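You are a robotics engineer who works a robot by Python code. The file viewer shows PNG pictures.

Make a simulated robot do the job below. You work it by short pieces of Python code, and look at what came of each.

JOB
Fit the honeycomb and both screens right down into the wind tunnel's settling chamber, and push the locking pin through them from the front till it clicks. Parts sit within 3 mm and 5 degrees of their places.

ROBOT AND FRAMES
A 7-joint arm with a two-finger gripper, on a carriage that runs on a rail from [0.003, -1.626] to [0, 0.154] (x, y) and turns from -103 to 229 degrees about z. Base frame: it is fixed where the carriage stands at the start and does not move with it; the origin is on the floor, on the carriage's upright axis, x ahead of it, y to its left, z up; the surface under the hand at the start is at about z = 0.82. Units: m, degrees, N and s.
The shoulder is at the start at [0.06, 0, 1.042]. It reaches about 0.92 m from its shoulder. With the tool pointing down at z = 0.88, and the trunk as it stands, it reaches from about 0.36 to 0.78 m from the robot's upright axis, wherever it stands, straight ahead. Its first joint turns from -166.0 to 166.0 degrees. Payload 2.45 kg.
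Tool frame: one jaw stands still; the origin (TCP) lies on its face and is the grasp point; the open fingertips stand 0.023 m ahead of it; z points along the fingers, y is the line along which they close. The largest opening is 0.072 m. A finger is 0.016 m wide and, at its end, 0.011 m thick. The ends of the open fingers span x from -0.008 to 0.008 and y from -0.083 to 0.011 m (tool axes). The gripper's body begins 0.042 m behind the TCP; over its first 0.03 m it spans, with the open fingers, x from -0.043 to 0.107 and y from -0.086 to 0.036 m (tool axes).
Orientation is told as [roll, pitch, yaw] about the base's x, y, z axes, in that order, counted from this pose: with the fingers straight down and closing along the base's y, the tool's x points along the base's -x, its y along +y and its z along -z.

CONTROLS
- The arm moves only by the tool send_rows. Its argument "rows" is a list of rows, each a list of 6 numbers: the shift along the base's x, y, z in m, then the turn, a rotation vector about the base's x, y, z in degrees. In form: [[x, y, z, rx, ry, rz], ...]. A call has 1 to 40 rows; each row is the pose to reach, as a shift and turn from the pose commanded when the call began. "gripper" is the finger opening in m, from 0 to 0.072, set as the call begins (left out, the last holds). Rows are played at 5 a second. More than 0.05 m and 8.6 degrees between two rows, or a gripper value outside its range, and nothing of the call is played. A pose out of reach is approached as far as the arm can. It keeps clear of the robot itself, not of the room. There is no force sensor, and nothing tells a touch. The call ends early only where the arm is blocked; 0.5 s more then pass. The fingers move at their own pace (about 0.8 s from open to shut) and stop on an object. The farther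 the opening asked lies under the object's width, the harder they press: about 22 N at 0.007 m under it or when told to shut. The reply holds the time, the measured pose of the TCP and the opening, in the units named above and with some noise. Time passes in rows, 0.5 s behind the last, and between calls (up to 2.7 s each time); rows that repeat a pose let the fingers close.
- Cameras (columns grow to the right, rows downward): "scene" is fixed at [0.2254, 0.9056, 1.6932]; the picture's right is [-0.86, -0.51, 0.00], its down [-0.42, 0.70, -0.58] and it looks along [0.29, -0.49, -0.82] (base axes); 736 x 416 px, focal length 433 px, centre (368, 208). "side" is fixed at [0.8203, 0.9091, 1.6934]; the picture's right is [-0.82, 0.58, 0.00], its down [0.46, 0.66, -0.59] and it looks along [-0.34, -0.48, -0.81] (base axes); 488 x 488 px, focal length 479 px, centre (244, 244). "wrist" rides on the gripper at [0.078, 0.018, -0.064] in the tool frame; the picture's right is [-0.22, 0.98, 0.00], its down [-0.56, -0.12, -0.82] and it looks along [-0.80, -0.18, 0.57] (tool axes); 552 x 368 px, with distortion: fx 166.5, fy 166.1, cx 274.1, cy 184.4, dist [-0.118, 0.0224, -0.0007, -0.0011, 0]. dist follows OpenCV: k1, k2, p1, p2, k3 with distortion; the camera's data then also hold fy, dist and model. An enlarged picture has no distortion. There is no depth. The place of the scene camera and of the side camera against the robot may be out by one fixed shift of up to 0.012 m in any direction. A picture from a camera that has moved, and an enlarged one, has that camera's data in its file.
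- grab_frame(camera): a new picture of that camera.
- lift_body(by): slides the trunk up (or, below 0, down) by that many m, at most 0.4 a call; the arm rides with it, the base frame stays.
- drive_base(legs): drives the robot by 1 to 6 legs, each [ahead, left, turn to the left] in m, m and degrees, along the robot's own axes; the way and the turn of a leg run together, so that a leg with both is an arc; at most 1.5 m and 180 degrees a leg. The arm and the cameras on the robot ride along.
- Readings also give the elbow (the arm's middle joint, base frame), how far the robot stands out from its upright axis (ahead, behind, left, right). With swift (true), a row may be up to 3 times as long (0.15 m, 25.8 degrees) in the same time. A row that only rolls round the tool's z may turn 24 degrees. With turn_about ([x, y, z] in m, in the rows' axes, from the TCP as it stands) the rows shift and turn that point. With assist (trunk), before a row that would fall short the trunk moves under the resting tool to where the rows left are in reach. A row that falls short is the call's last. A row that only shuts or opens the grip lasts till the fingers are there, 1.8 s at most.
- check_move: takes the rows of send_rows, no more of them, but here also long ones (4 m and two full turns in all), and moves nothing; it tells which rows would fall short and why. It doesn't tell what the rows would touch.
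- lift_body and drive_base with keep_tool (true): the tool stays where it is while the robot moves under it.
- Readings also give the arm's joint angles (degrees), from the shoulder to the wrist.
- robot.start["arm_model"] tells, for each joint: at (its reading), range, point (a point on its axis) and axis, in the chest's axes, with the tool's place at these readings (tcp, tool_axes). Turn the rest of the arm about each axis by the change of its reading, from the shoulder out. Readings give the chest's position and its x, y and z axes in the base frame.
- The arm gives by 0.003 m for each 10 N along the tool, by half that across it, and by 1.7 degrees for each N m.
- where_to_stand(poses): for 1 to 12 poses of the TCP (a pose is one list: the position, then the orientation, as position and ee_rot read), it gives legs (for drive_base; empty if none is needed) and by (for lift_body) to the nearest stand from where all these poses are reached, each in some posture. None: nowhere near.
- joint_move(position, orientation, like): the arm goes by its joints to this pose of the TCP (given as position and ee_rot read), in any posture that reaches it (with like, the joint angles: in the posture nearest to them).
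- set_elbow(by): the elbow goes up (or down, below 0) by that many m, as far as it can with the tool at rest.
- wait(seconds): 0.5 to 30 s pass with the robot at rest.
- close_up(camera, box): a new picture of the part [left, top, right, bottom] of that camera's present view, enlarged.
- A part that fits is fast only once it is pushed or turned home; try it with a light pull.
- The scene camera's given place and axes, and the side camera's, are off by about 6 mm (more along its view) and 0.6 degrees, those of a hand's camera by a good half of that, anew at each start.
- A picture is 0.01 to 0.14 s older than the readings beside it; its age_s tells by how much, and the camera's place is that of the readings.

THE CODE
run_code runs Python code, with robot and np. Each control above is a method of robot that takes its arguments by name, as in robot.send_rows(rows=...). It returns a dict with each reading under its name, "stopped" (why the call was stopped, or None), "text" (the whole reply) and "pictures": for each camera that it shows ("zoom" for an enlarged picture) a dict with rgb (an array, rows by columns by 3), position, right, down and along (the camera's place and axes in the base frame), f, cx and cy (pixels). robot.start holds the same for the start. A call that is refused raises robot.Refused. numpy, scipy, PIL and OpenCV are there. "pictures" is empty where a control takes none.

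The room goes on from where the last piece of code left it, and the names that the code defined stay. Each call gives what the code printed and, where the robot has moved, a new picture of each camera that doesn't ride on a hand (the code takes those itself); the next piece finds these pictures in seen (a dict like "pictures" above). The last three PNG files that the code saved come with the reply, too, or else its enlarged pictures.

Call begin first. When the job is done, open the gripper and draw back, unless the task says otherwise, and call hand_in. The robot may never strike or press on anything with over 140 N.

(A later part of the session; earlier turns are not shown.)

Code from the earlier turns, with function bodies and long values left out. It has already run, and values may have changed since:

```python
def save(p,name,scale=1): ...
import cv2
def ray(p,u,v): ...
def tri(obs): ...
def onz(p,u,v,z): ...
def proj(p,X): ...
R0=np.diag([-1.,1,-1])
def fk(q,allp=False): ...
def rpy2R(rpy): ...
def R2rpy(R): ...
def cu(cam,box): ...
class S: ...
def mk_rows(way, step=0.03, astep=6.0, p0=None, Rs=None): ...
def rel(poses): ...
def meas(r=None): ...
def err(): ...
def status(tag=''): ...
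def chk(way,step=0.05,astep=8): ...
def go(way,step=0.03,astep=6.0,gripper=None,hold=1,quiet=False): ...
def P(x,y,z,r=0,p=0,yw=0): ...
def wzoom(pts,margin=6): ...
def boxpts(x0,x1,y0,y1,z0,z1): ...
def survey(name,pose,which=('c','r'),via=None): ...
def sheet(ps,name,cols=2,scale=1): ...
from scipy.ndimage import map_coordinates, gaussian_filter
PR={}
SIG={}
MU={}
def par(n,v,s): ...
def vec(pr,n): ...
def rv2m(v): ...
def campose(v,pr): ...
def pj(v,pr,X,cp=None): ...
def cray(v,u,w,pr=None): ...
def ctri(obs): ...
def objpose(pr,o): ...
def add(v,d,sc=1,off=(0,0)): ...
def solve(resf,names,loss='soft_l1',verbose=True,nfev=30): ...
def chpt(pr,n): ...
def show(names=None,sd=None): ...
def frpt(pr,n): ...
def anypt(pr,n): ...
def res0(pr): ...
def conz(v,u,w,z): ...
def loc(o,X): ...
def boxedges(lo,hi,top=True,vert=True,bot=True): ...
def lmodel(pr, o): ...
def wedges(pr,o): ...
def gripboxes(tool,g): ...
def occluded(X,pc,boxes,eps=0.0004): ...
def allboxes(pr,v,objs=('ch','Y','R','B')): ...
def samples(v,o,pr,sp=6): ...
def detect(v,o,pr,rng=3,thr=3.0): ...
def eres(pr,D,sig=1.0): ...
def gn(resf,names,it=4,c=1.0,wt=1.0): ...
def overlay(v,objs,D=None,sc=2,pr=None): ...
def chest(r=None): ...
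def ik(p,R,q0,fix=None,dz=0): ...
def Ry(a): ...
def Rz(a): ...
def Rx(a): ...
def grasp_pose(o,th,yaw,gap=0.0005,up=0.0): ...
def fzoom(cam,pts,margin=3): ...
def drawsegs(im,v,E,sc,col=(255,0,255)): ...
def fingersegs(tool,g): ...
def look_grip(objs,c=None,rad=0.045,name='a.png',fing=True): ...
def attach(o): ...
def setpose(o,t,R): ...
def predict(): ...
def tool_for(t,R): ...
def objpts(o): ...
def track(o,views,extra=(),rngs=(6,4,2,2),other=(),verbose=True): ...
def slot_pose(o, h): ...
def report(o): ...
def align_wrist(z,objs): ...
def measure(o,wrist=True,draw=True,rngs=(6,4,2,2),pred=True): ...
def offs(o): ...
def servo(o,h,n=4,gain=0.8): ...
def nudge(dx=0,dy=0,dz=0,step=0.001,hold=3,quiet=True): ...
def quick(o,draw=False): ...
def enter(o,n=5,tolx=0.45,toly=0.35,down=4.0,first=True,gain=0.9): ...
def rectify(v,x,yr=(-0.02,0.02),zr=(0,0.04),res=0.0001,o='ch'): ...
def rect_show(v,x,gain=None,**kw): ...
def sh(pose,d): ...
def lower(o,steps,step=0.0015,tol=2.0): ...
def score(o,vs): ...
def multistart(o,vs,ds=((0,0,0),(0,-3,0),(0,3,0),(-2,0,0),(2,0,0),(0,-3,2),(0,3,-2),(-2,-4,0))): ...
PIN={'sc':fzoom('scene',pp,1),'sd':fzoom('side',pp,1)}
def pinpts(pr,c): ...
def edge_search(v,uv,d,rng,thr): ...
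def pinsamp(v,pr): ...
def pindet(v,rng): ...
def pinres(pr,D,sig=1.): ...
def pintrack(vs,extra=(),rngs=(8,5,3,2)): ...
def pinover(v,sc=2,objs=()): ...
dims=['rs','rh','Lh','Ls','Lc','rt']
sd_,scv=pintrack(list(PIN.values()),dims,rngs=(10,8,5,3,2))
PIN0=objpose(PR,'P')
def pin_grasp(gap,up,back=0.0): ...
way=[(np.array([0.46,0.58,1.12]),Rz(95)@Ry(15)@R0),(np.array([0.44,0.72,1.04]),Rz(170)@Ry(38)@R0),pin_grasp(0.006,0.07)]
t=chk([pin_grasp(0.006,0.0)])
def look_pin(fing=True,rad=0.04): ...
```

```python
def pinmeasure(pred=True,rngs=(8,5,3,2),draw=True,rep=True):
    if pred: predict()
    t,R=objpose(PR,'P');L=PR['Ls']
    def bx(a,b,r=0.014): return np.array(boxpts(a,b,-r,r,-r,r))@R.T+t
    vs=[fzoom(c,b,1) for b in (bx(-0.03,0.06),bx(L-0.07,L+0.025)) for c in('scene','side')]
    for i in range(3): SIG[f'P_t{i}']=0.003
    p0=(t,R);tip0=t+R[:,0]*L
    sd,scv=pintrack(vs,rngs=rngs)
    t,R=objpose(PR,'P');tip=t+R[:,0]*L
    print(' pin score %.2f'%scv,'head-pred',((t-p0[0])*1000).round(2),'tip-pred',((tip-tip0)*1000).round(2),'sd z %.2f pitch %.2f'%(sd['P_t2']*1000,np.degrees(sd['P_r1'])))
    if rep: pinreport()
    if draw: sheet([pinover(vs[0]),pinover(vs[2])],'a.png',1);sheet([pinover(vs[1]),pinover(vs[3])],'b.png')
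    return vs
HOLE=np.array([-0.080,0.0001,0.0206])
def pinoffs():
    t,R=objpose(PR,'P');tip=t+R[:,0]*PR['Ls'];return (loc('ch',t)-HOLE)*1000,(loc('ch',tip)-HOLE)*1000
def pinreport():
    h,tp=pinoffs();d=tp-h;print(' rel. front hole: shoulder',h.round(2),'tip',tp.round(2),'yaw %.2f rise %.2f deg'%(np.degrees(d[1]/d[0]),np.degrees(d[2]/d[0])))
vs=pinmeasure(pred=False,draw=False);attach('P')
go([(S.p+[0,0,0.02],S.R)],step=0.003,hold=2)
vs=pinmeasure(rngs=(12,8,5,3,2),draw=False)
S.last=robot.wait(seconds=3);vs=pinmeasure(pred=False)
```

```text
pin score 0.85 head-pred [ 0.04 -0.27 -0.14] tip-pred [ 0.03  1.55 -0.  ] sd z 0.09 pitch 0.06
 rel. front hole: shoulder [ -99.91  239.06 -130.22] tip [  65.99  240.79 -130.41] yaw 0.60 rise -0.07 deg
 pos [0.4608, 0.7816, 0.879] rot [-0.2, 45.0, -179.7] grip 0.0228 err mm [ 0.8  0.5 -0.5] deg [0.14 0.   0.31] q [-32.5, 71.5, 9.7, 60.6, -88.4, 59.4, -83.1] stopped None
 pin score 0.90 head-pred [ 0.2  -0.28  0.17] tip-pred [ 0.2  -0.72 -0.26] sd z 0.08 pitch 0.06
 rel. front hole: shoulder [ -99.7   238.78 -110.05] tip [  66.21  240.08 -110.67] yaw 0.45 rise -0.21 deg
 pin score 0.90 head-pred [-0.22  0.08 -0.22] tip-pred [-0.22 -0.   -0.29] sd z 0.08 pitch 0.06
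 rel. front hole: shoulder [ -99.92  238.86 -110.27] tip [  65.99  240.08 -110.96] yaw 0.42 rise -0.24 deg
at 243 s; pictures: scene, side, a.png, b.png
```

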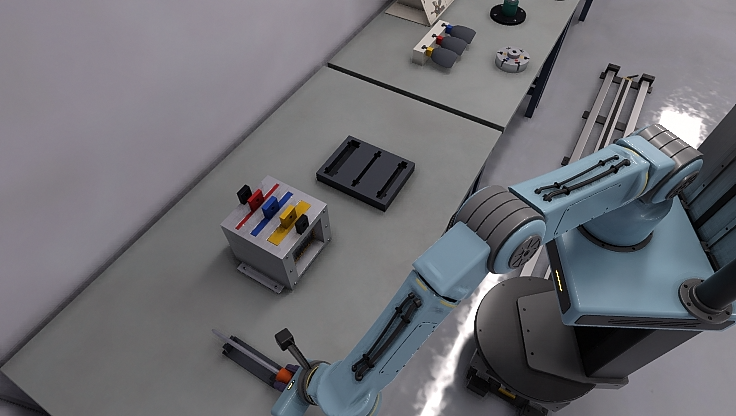

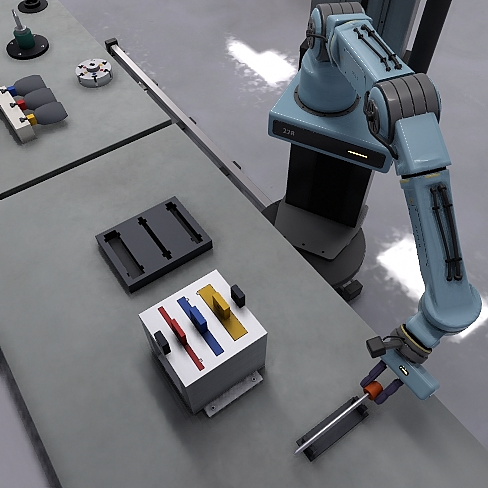

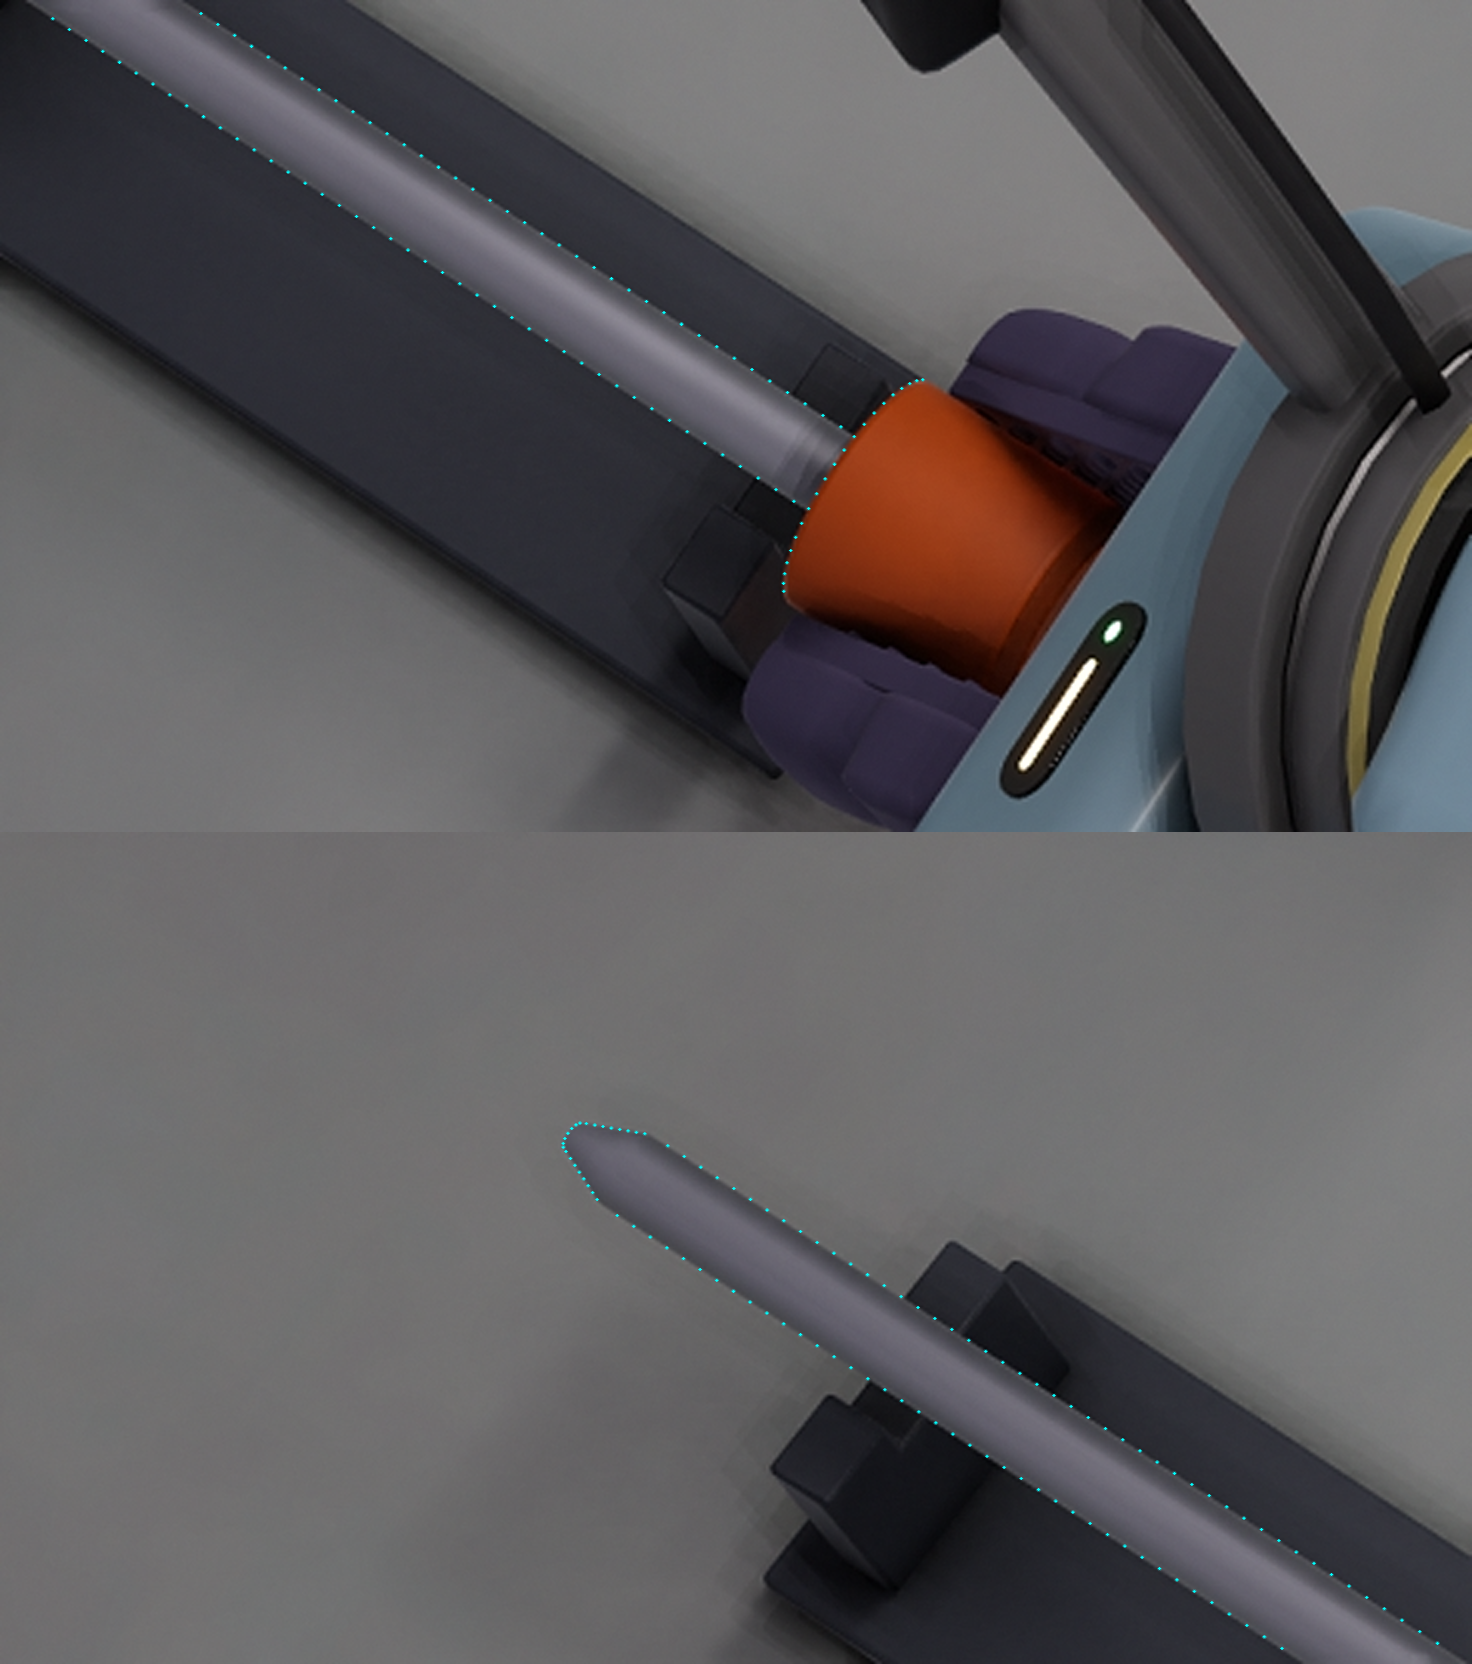

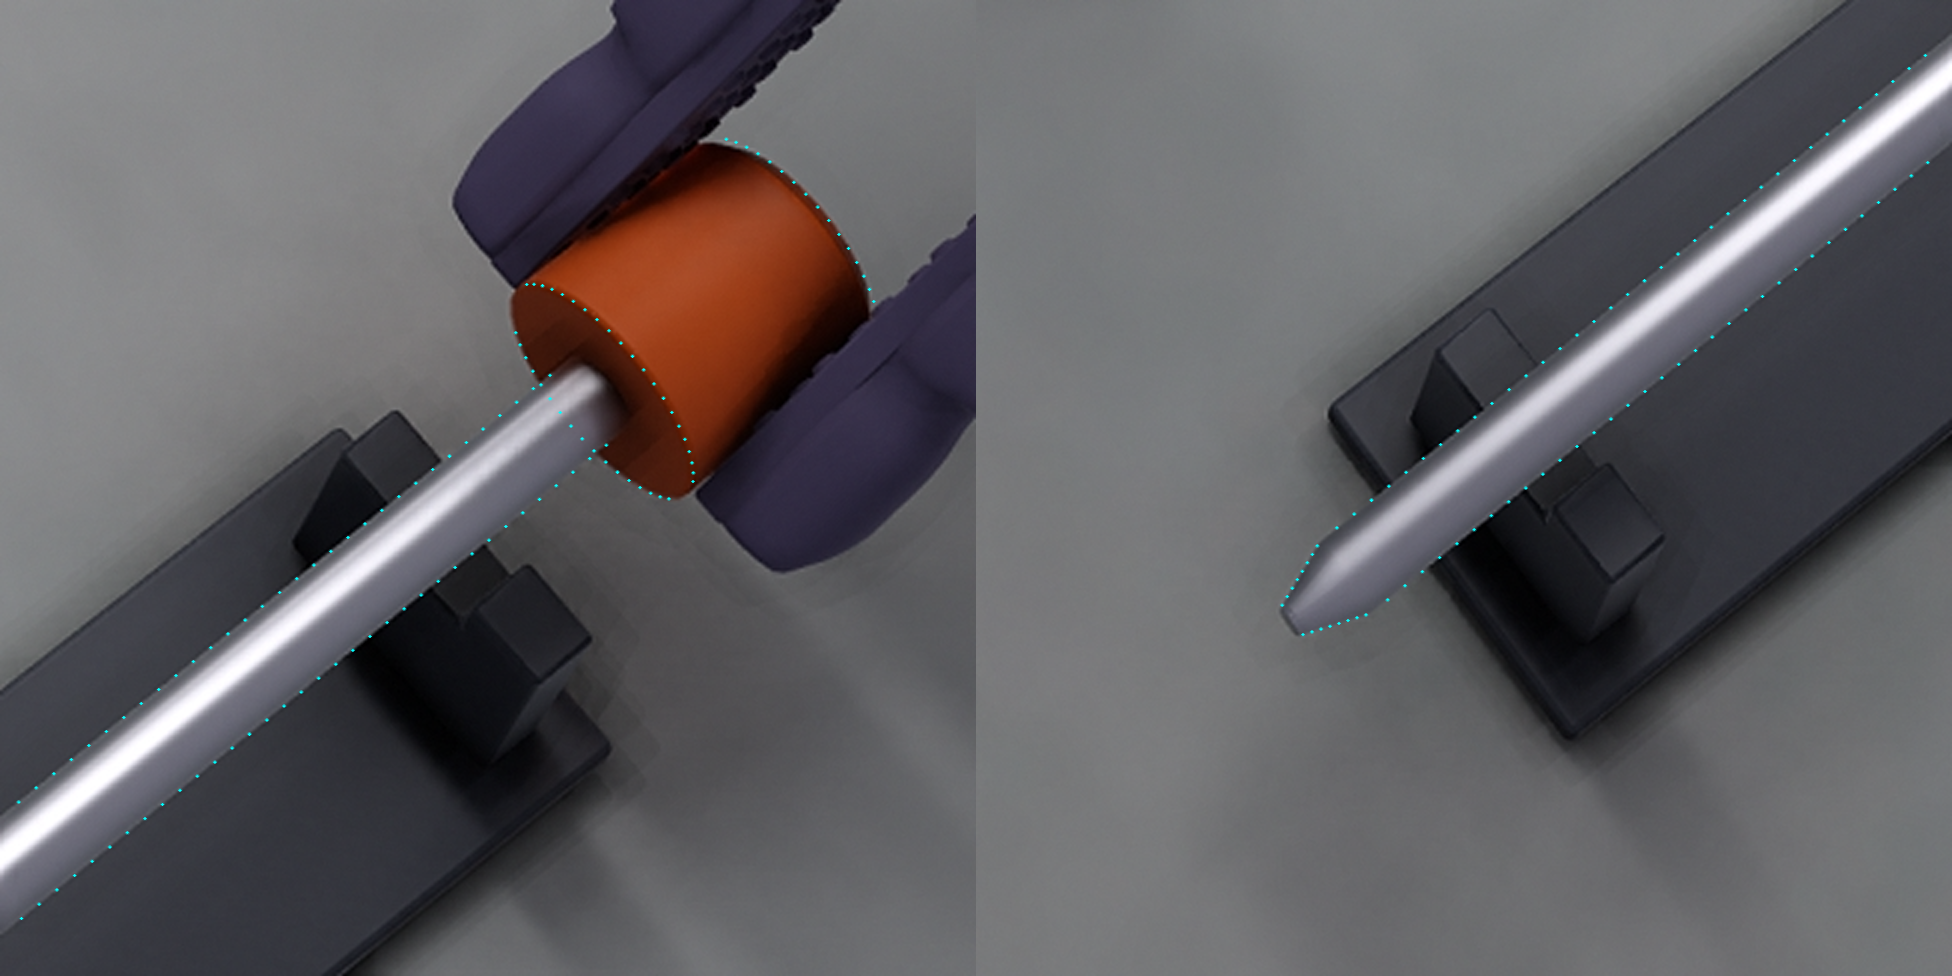

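```python
attach('P')
def pin_pose(tipx,dy=0,dz=0):
    tc,Rc=objpose(PR,'ch');Rp=objpose(PR,'P')[1]
    return tc+Rc@(HOLE+[tipx-PR['Ls'],dy,dz]),Rc
way=[(S.p+[0,0,0.03],S.R),tool_for(*pin_pose(-0.03,0.2,0)),tool_for(*pin_pose(-0.03,0,0)),tool_for(*pin_pose(-0.015))]
t=chk(way+[tool_for(*pin_pose(0.17))]);print(t)
assert 'every row is in reach' in t
go(way[:3],step=0.015,hold=1);go(way[3:],step=0.003,hold=2)
vs=pinmeasure(rngs=(12,8,5,3,2))
```

```text
every row is in reach
 pos [0.3661, 0.5428, 0.991] rot [-0.2, 45.1, 179.6] grip 0.0228 err mm [1.6 0.7 1.5] deg [0.13 0.14 0.03] q [-30.3, 35.0, 5.8, 125.7, -109.6, 49.5, -41.2] stopped None
 pos [0.3799, 0.5419, 0.9891] rot [0.1, 45.0, 179.8] grip 0.0228 err mm [ 0.4 -0.3 -0.4] deg [-0.08  0.24  0.02] q [-29.1, 35.6, 5.1, 124.4, -110.0, 48.3, -41.9] stopped None
 pin score 0.81 head-pred [-0.03 -0.34 -0.28] tip-pred [-0.03 -0.47 -0.85] sd z 0.08 pitch 0.06
 rel. front hole: shoulder [-180.95   -0.34   -0.28] tip [-15.03  -0.47  -0.84] yaw -0.05 rise -0.20 deg
at 250 s; pictures: scene, side, a.png, b.png
```

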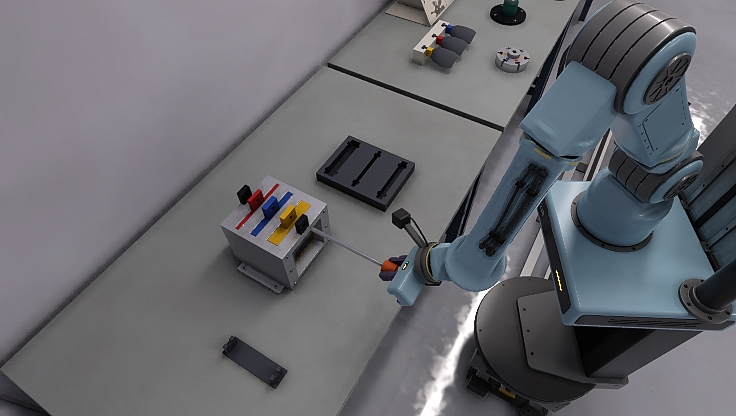

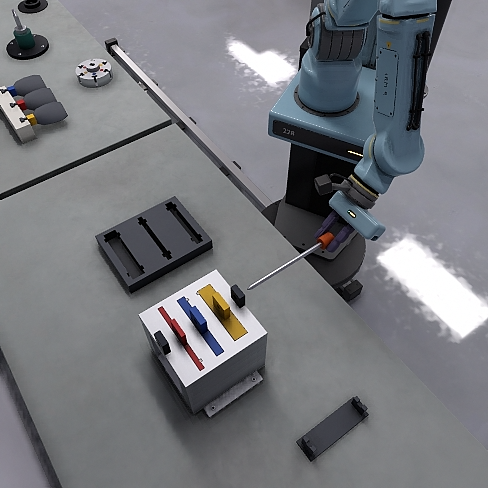

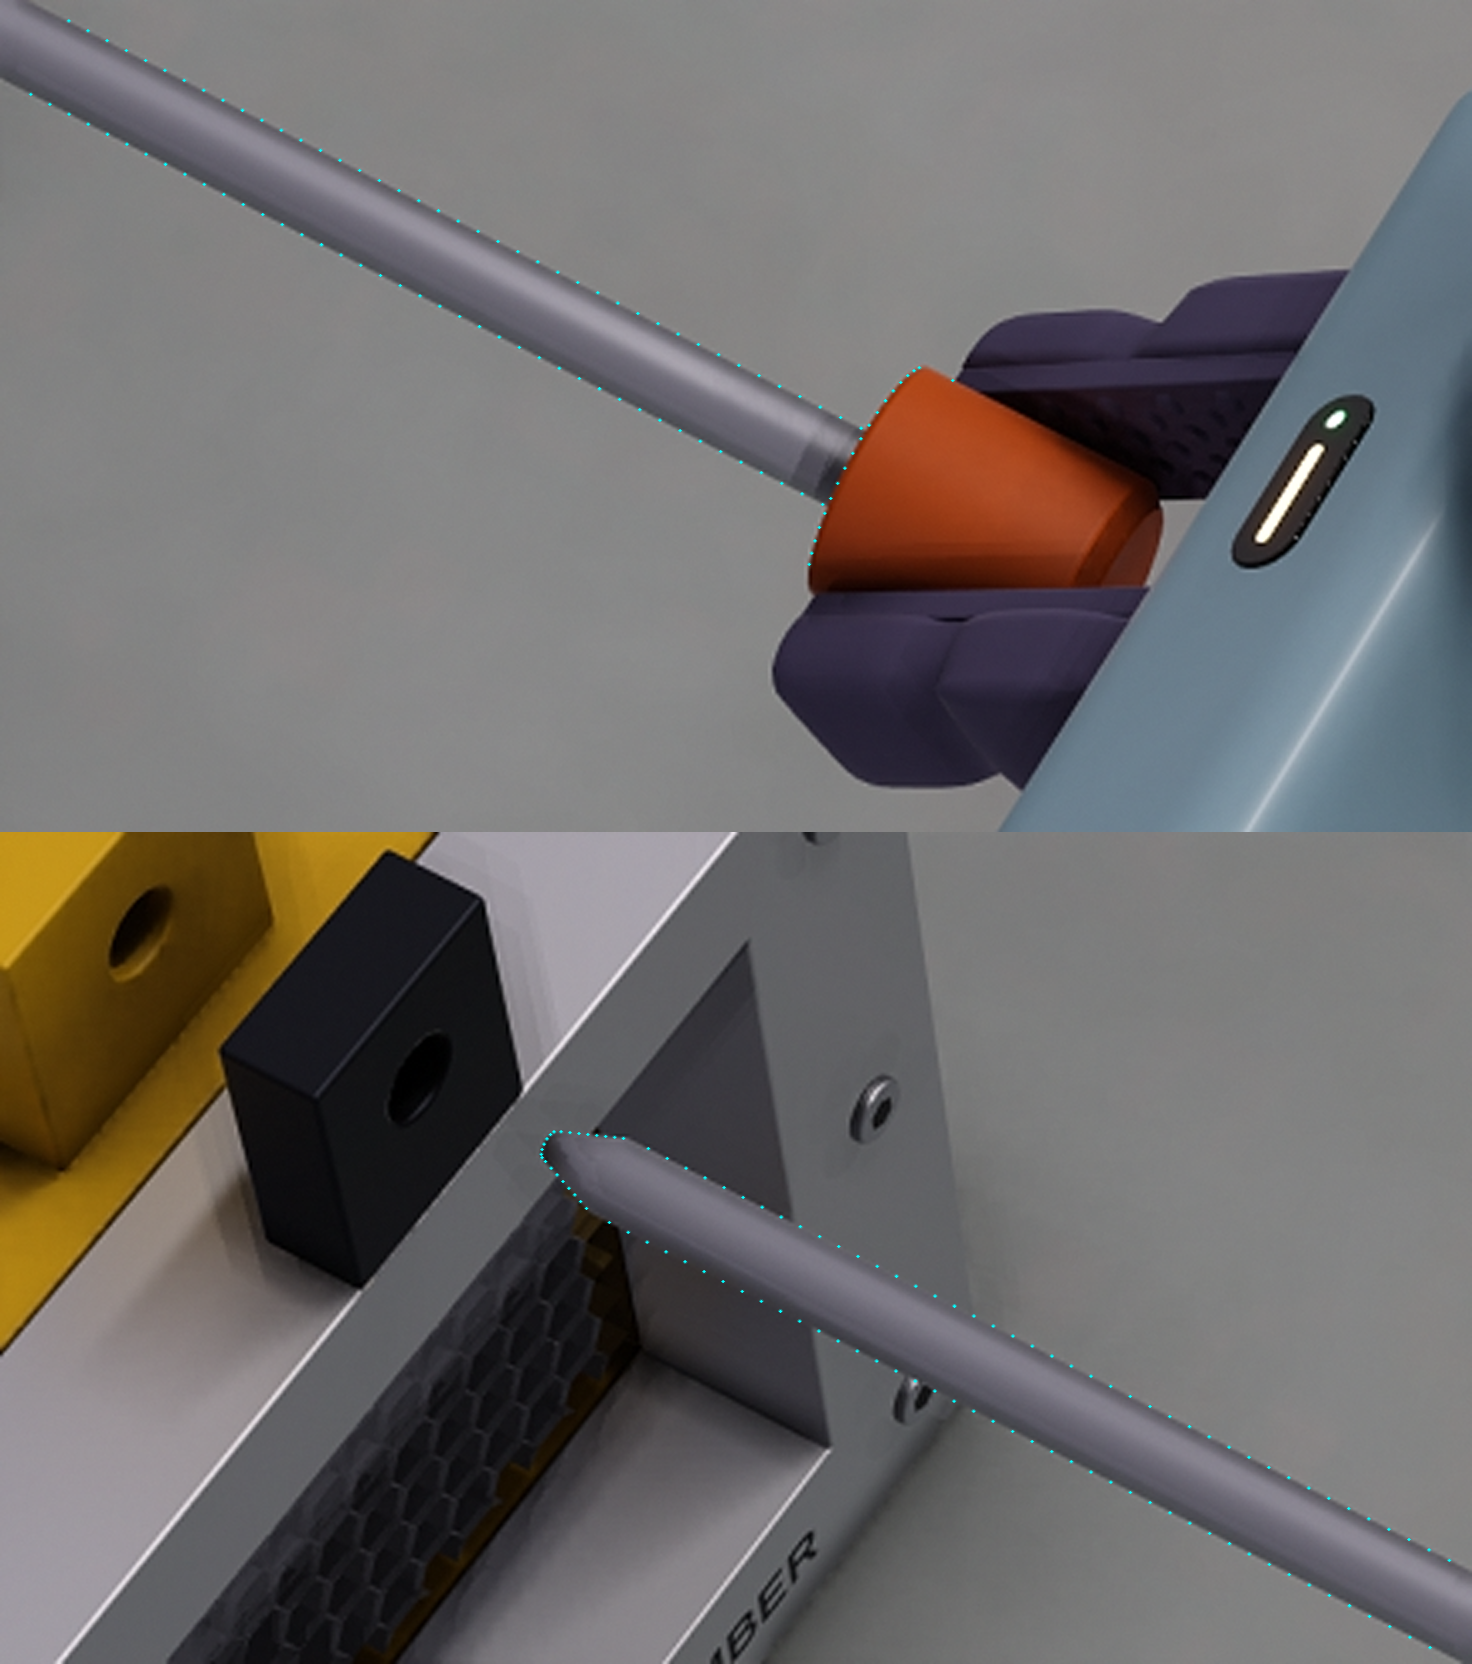

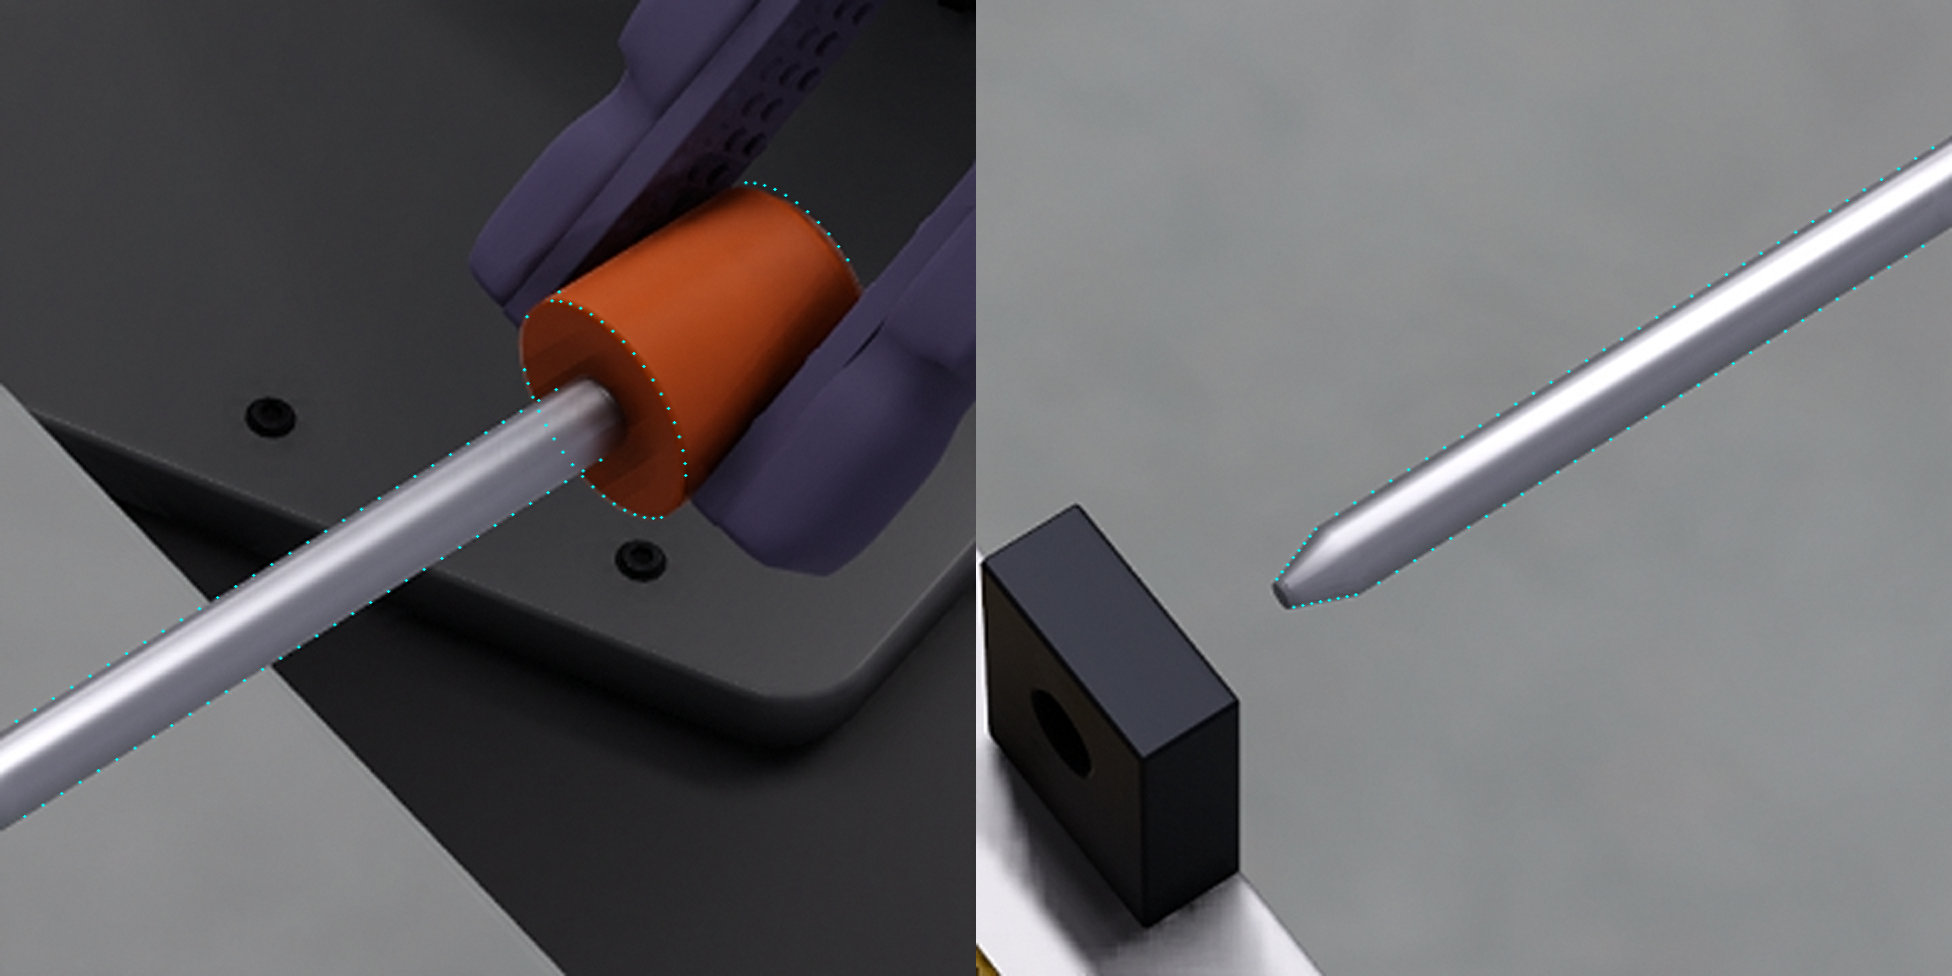

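```python
attach('P')
go([tool_for(*pin_pose(-0.003))],step=0.002,hold=2);vs=pinmeasure(rngs=(5,3,2),draw=False)
h,tp=pinoffs()
if np.hypot(tp[1],tp[2])<1.2:
    go([tool_for(*pin_pose(0.008))],step=0.0015,hold=1);vs=pinmeasure(rngs=(5,3,2),draw=False)
    if pinoffs()[1][0]>6.5:
        go([tool_for(*pin_pose(0.028))],step=0.002,hold=2);vs=pinmeasure(rngs=(5,3,2))
```

```text
pos [0.3923, 0.5428, 0.9902] rot [-0.5, 45.2, 179.5] grip 0.0228 err mm [0.8 0.3 0.5] deg [0.34 0.23 0.1 ] q [-28.2, 36.0, 4.5, 123.4, -110.8, 47.7, -42.1] stopped None
 pin score 0.74 head-pred [-0.25 -0.12  0.66] tip-pred [-0.25 -0.19  1.15] sd z 0.09 pitch 0.06
 rel. front hole: shoulder [-169.16   -0.12    0.66] tip [-3.25 -0.19  1.15] yaw -0.02 rise 0.17 deg
 pos [0.4027, 0.5429, 0.9892] rot [-0.6, 45.2, 179.5] grip 0.0228 err mm [ 0.2  0.4 -0.5] deg [0.41 0.23 0.17] q [-27.2, 36.3, 4.1, 122.3, -110.8, 46.6, -42.9] stopped None
 pin score 0.77 head-pred [-0.07 -0.12  0.61] tip-pred [-0.07 -0.12  0.93] sd z 0.09 pitch 0.28
 rel. front hole: shoulder [-157.98   -0.12    0.61] tip [ 7.93 -0.12  0.93] yaw 0.00 rise 0.11 deg
 pos [0.424, 0.5427, 0.9892] rot [-0.4, 45.5, 179.4] grip 0.0228 err mm [ 1.5  0.1 -0.6] deg [ 0.26 -0.07 -0.08] q [-25.6, 37.2, 3.3, 120.1, -110.9, 45.0, -44.2] stopped None
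 pin score 0.76 head-pred [ 0.42 -0.01 -0.16] tip-pred [ 0.42 -0.03  0.09] sd z 0.07 pitch 0.06
 rel. front hole: shoulder [-137.49   -0.01   -0.16] tip [28.42 -0.03  0.09] yaw -0.01 rise 0.09 deg
at 256 s; pictures: scene, side, a.png, b.png
```

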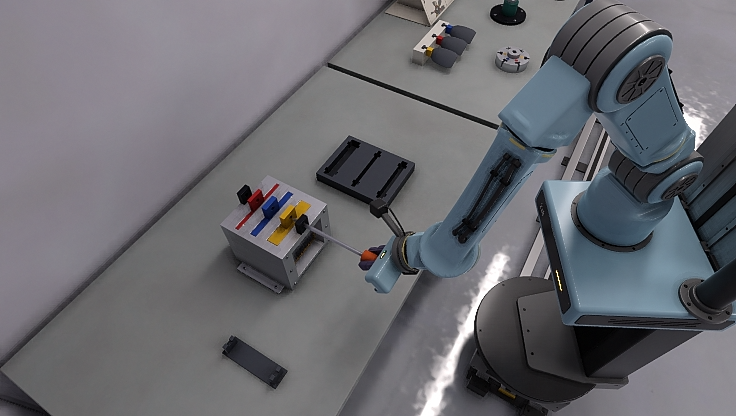

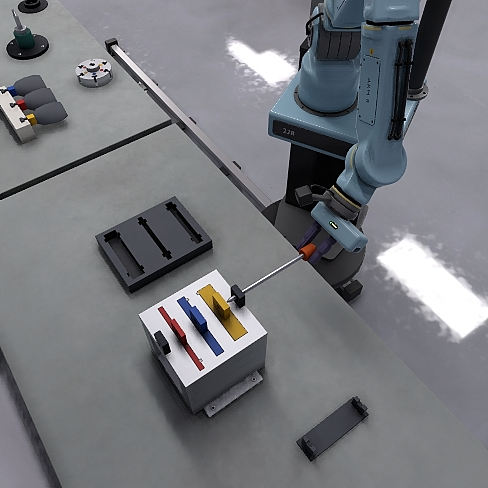

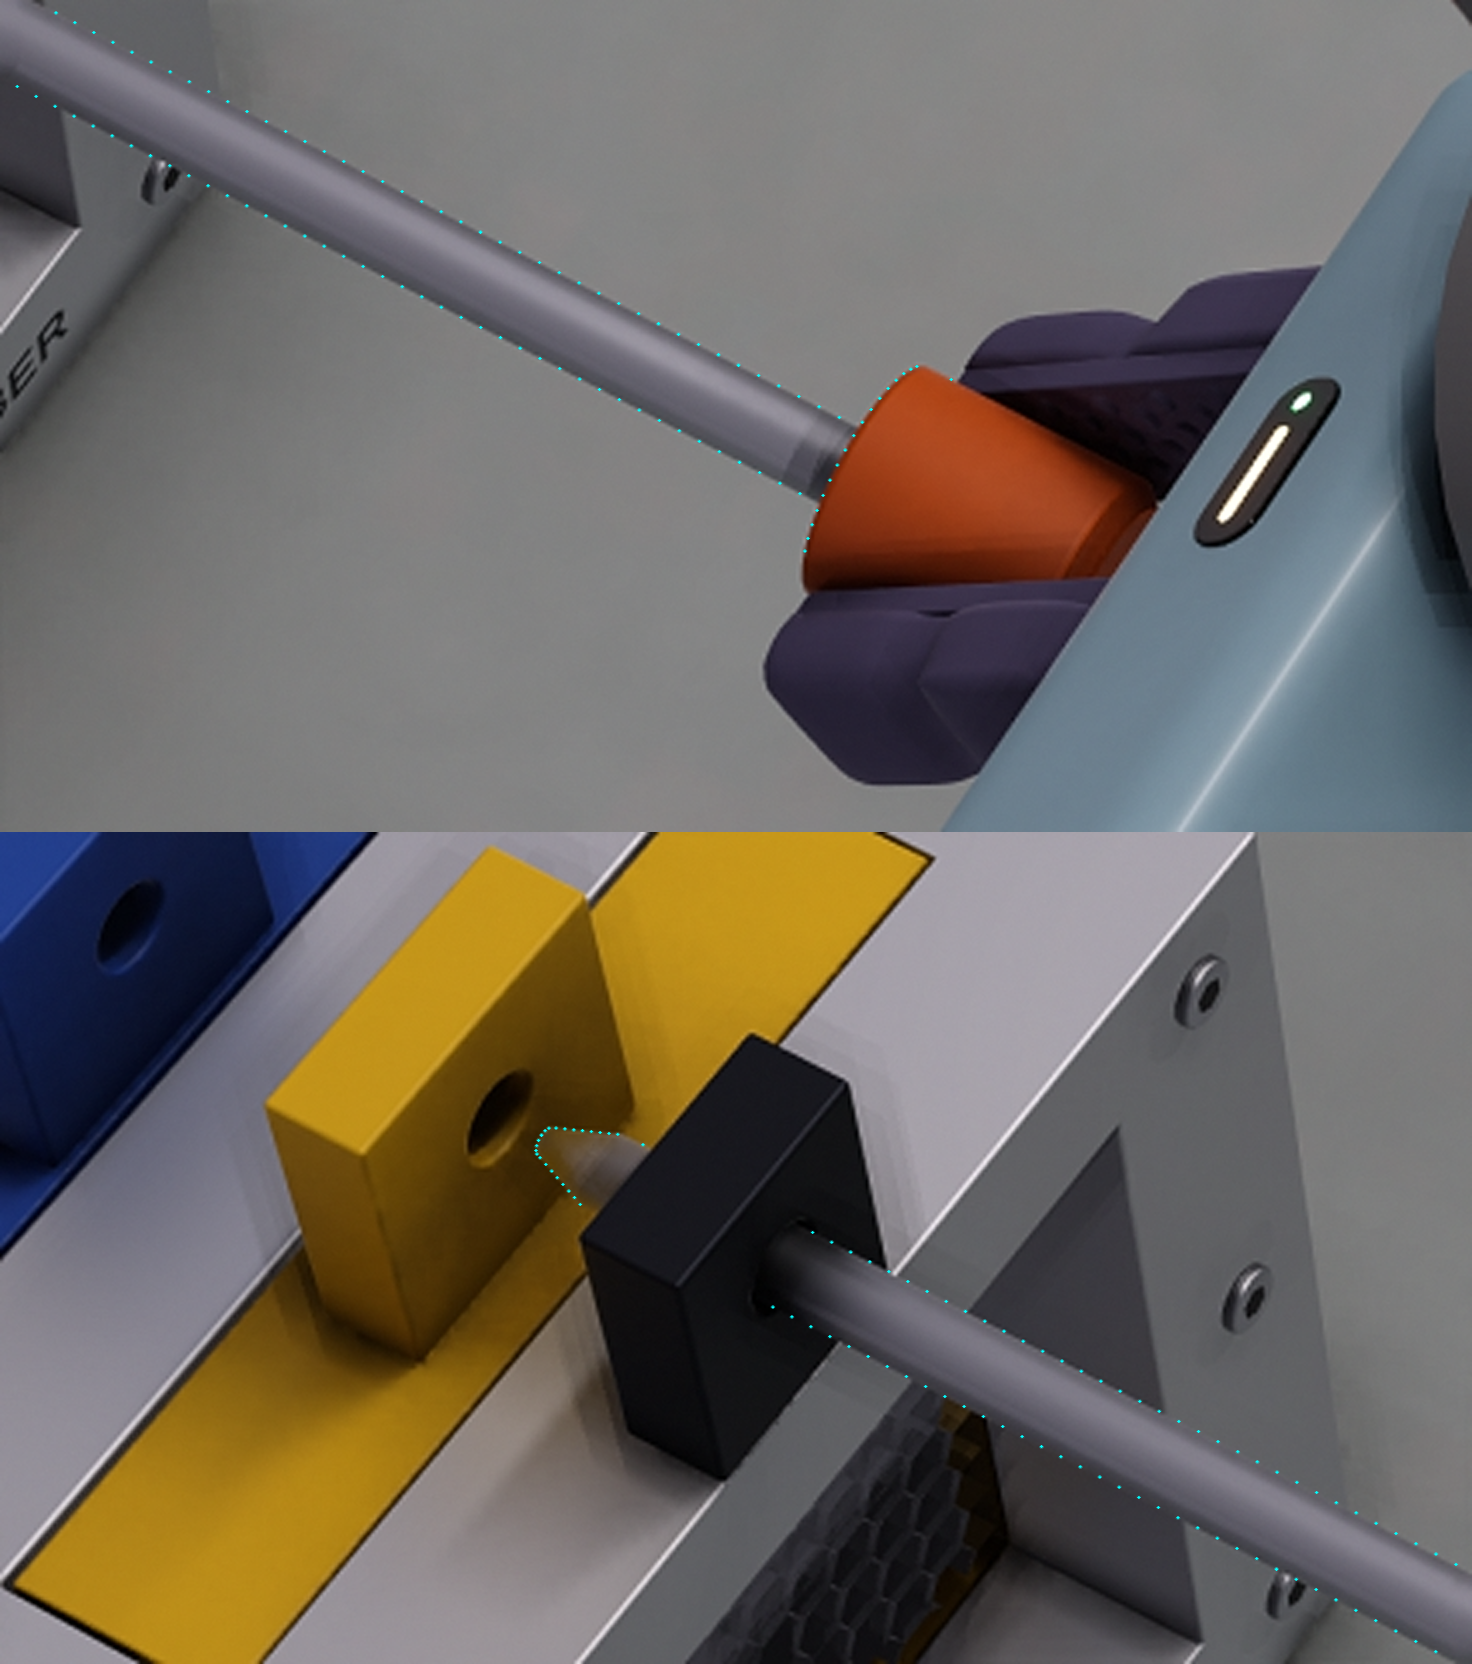

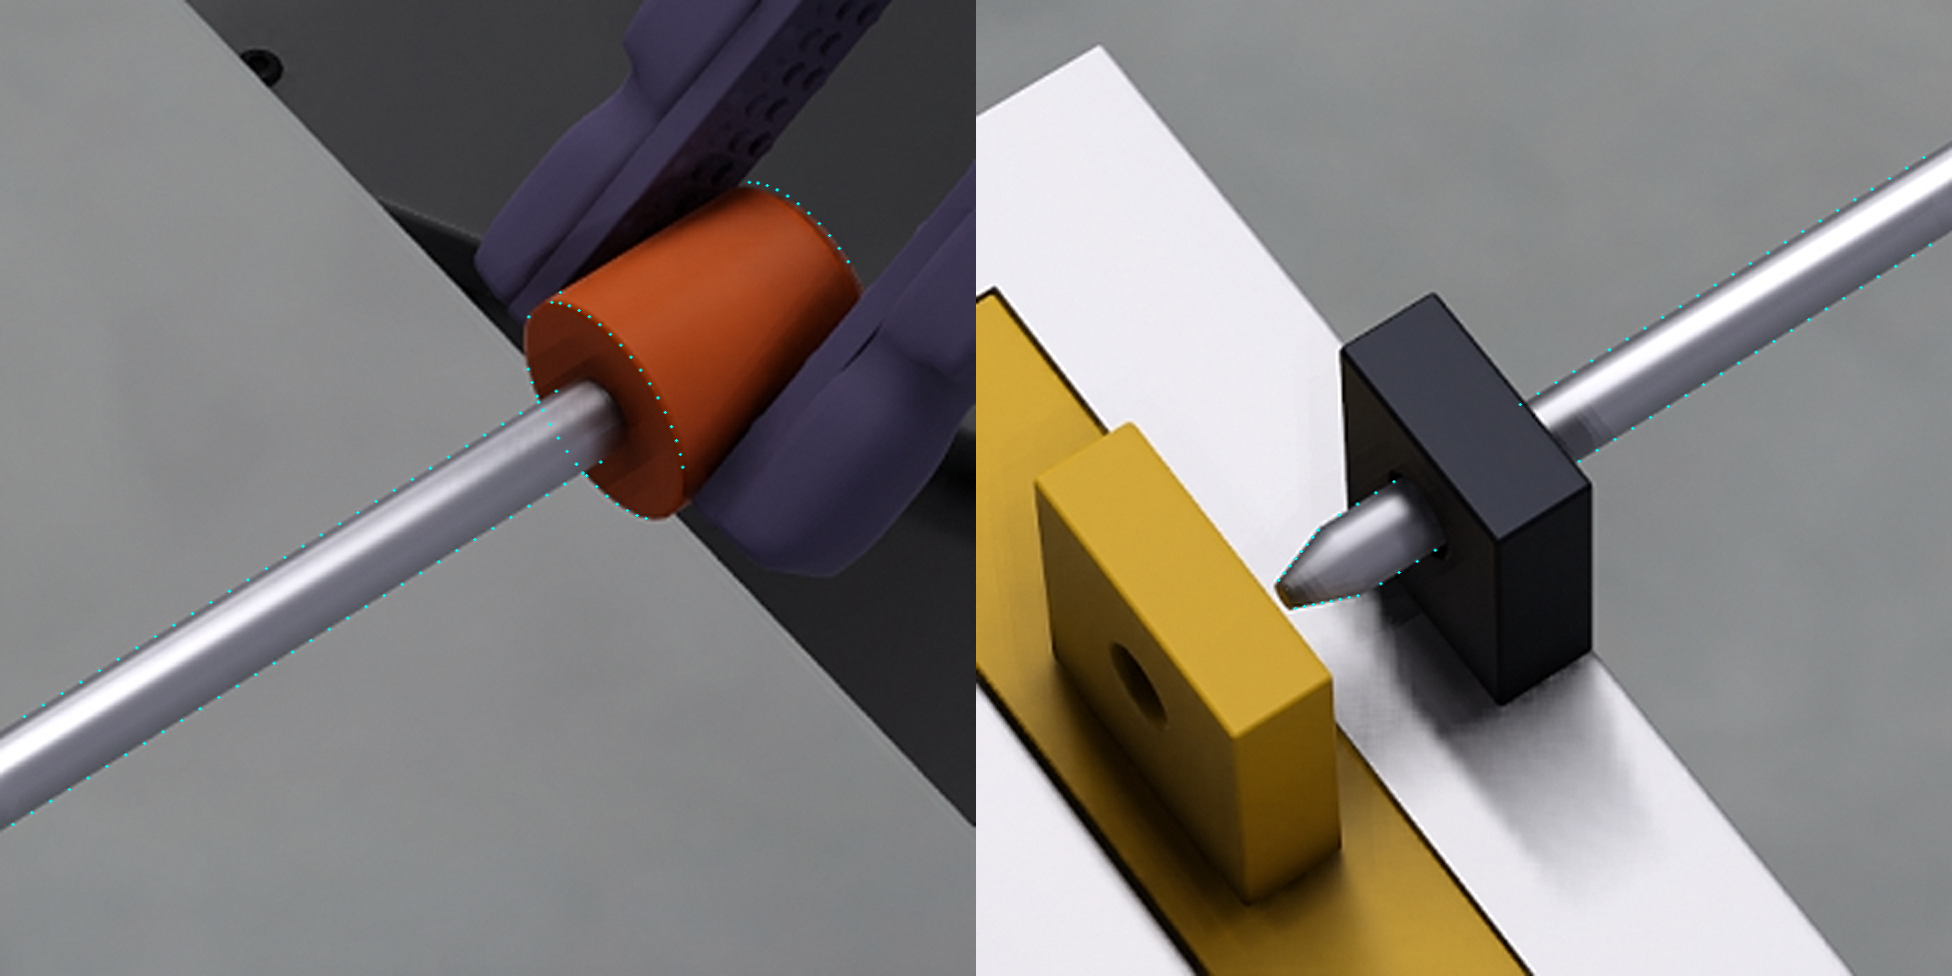

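```python
def feed(xs):
    for x in xs:
        go([tool_for(*pin_pose(x/1000))],step=0.002,hold=1)
        if S.last['grip_width']<0.02: print('GRIP LOST');return False
        pinmeasure(rngs=(5,3,2));h,tp=pinoffs()
        if abs(tp[0]-x)>1.8 or np.hypot(tp[1],tp[2])>2.0: print('off');return False
    return True
print(feed([43,60,74,88,100,114,128,143]))
```

```text
pos [0.438, 0.5425, 0.9901] rot [-0.4, 45.5, 179.4] grip 0.0228 err mm [ 0.5 -0.1  0.3] deg [ 0.26 -0.07 -0.08] q [-23.5, 37.6, 4.0, 118.5, -110.8, 44.5, -46.0] stopped None
 pin score 0.61 head-pred [-0.18 -0.06  0.63] tip-pred [-0.18 -0.55  0.84] sd z 0.09 pitch 0.24
 rel. front hole: shoulder [-123.1    -0.06    0.63] tip [42.81 -0.55  0.85] yaw -0.17 rise 0.07 deg
 pos [0.4547, 0.5433, 0.9897] rot [-0.4, 45.5, 179.5] grip 0.0228 err mm [ 0.2  0.6 -0.1] deg [ 0.26 -0.07  0.02] q [-22.3, 38.4, 3.5, 116.4, -110.3, 43.1, -47.6] stopped None
 pin score 0.71 head-pred [-0.41  0.13  0.65] tip-pred [-0.41 -0.29  0.09] sd z 0.07 pitch 0.05
 rel. front hole: shoulder [-106.32    0.13    0.65] tip [59.59 -0.29  0.09] yaw -0.15 rise -0.19 deg
 pos [0.4686, 0.5431, 0.9889] rot [-0.4, 45.5, 179.5] grip 0.0228 err mm [ 0.1  0.4 -0.9] deg [ 0.26 -0.07  0.02] q [-21.3, 39.1, 3.0, 114.8, -110.1, 42.0, -48.6] stopped None
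 pin score 0.84 head-pred [-1.66  0.25  0.04] tip-pred [-1.66  0.07 -0.21] sd z 0.08 pitch 0.05
 rel. front hole: shoulder [-93.58   0.26   0.04] tip [72.34  0.08 -0.21] yaw -0.06 rise -0.09 deg
 pos [0.4789, 0.5445, 0.9893] rot [-0.4, 45.1, 179.9] grip 0.0228 err mm [-3.6  1.7 -0.5] deg [0.27 0.33 0.42] q [-20.4, 39.6, 2.7, 113.1, -109.2, 40.7, -50.3] stopped None
 pin score 0.60 head-pred [-0.11  0.79  0.03] tip-pred [-0.13 -1.02 -2.4 ] sd z 0.19 pitch 0.64
 rel. front hole: shoulder [-78.03   0.79   0.03] tip [87.86 -1.02 -2.4 ] yaw -0.62 rise -0.84 deg
off
False
at 264 s; pictures: scene, side, a.png, b.png
```

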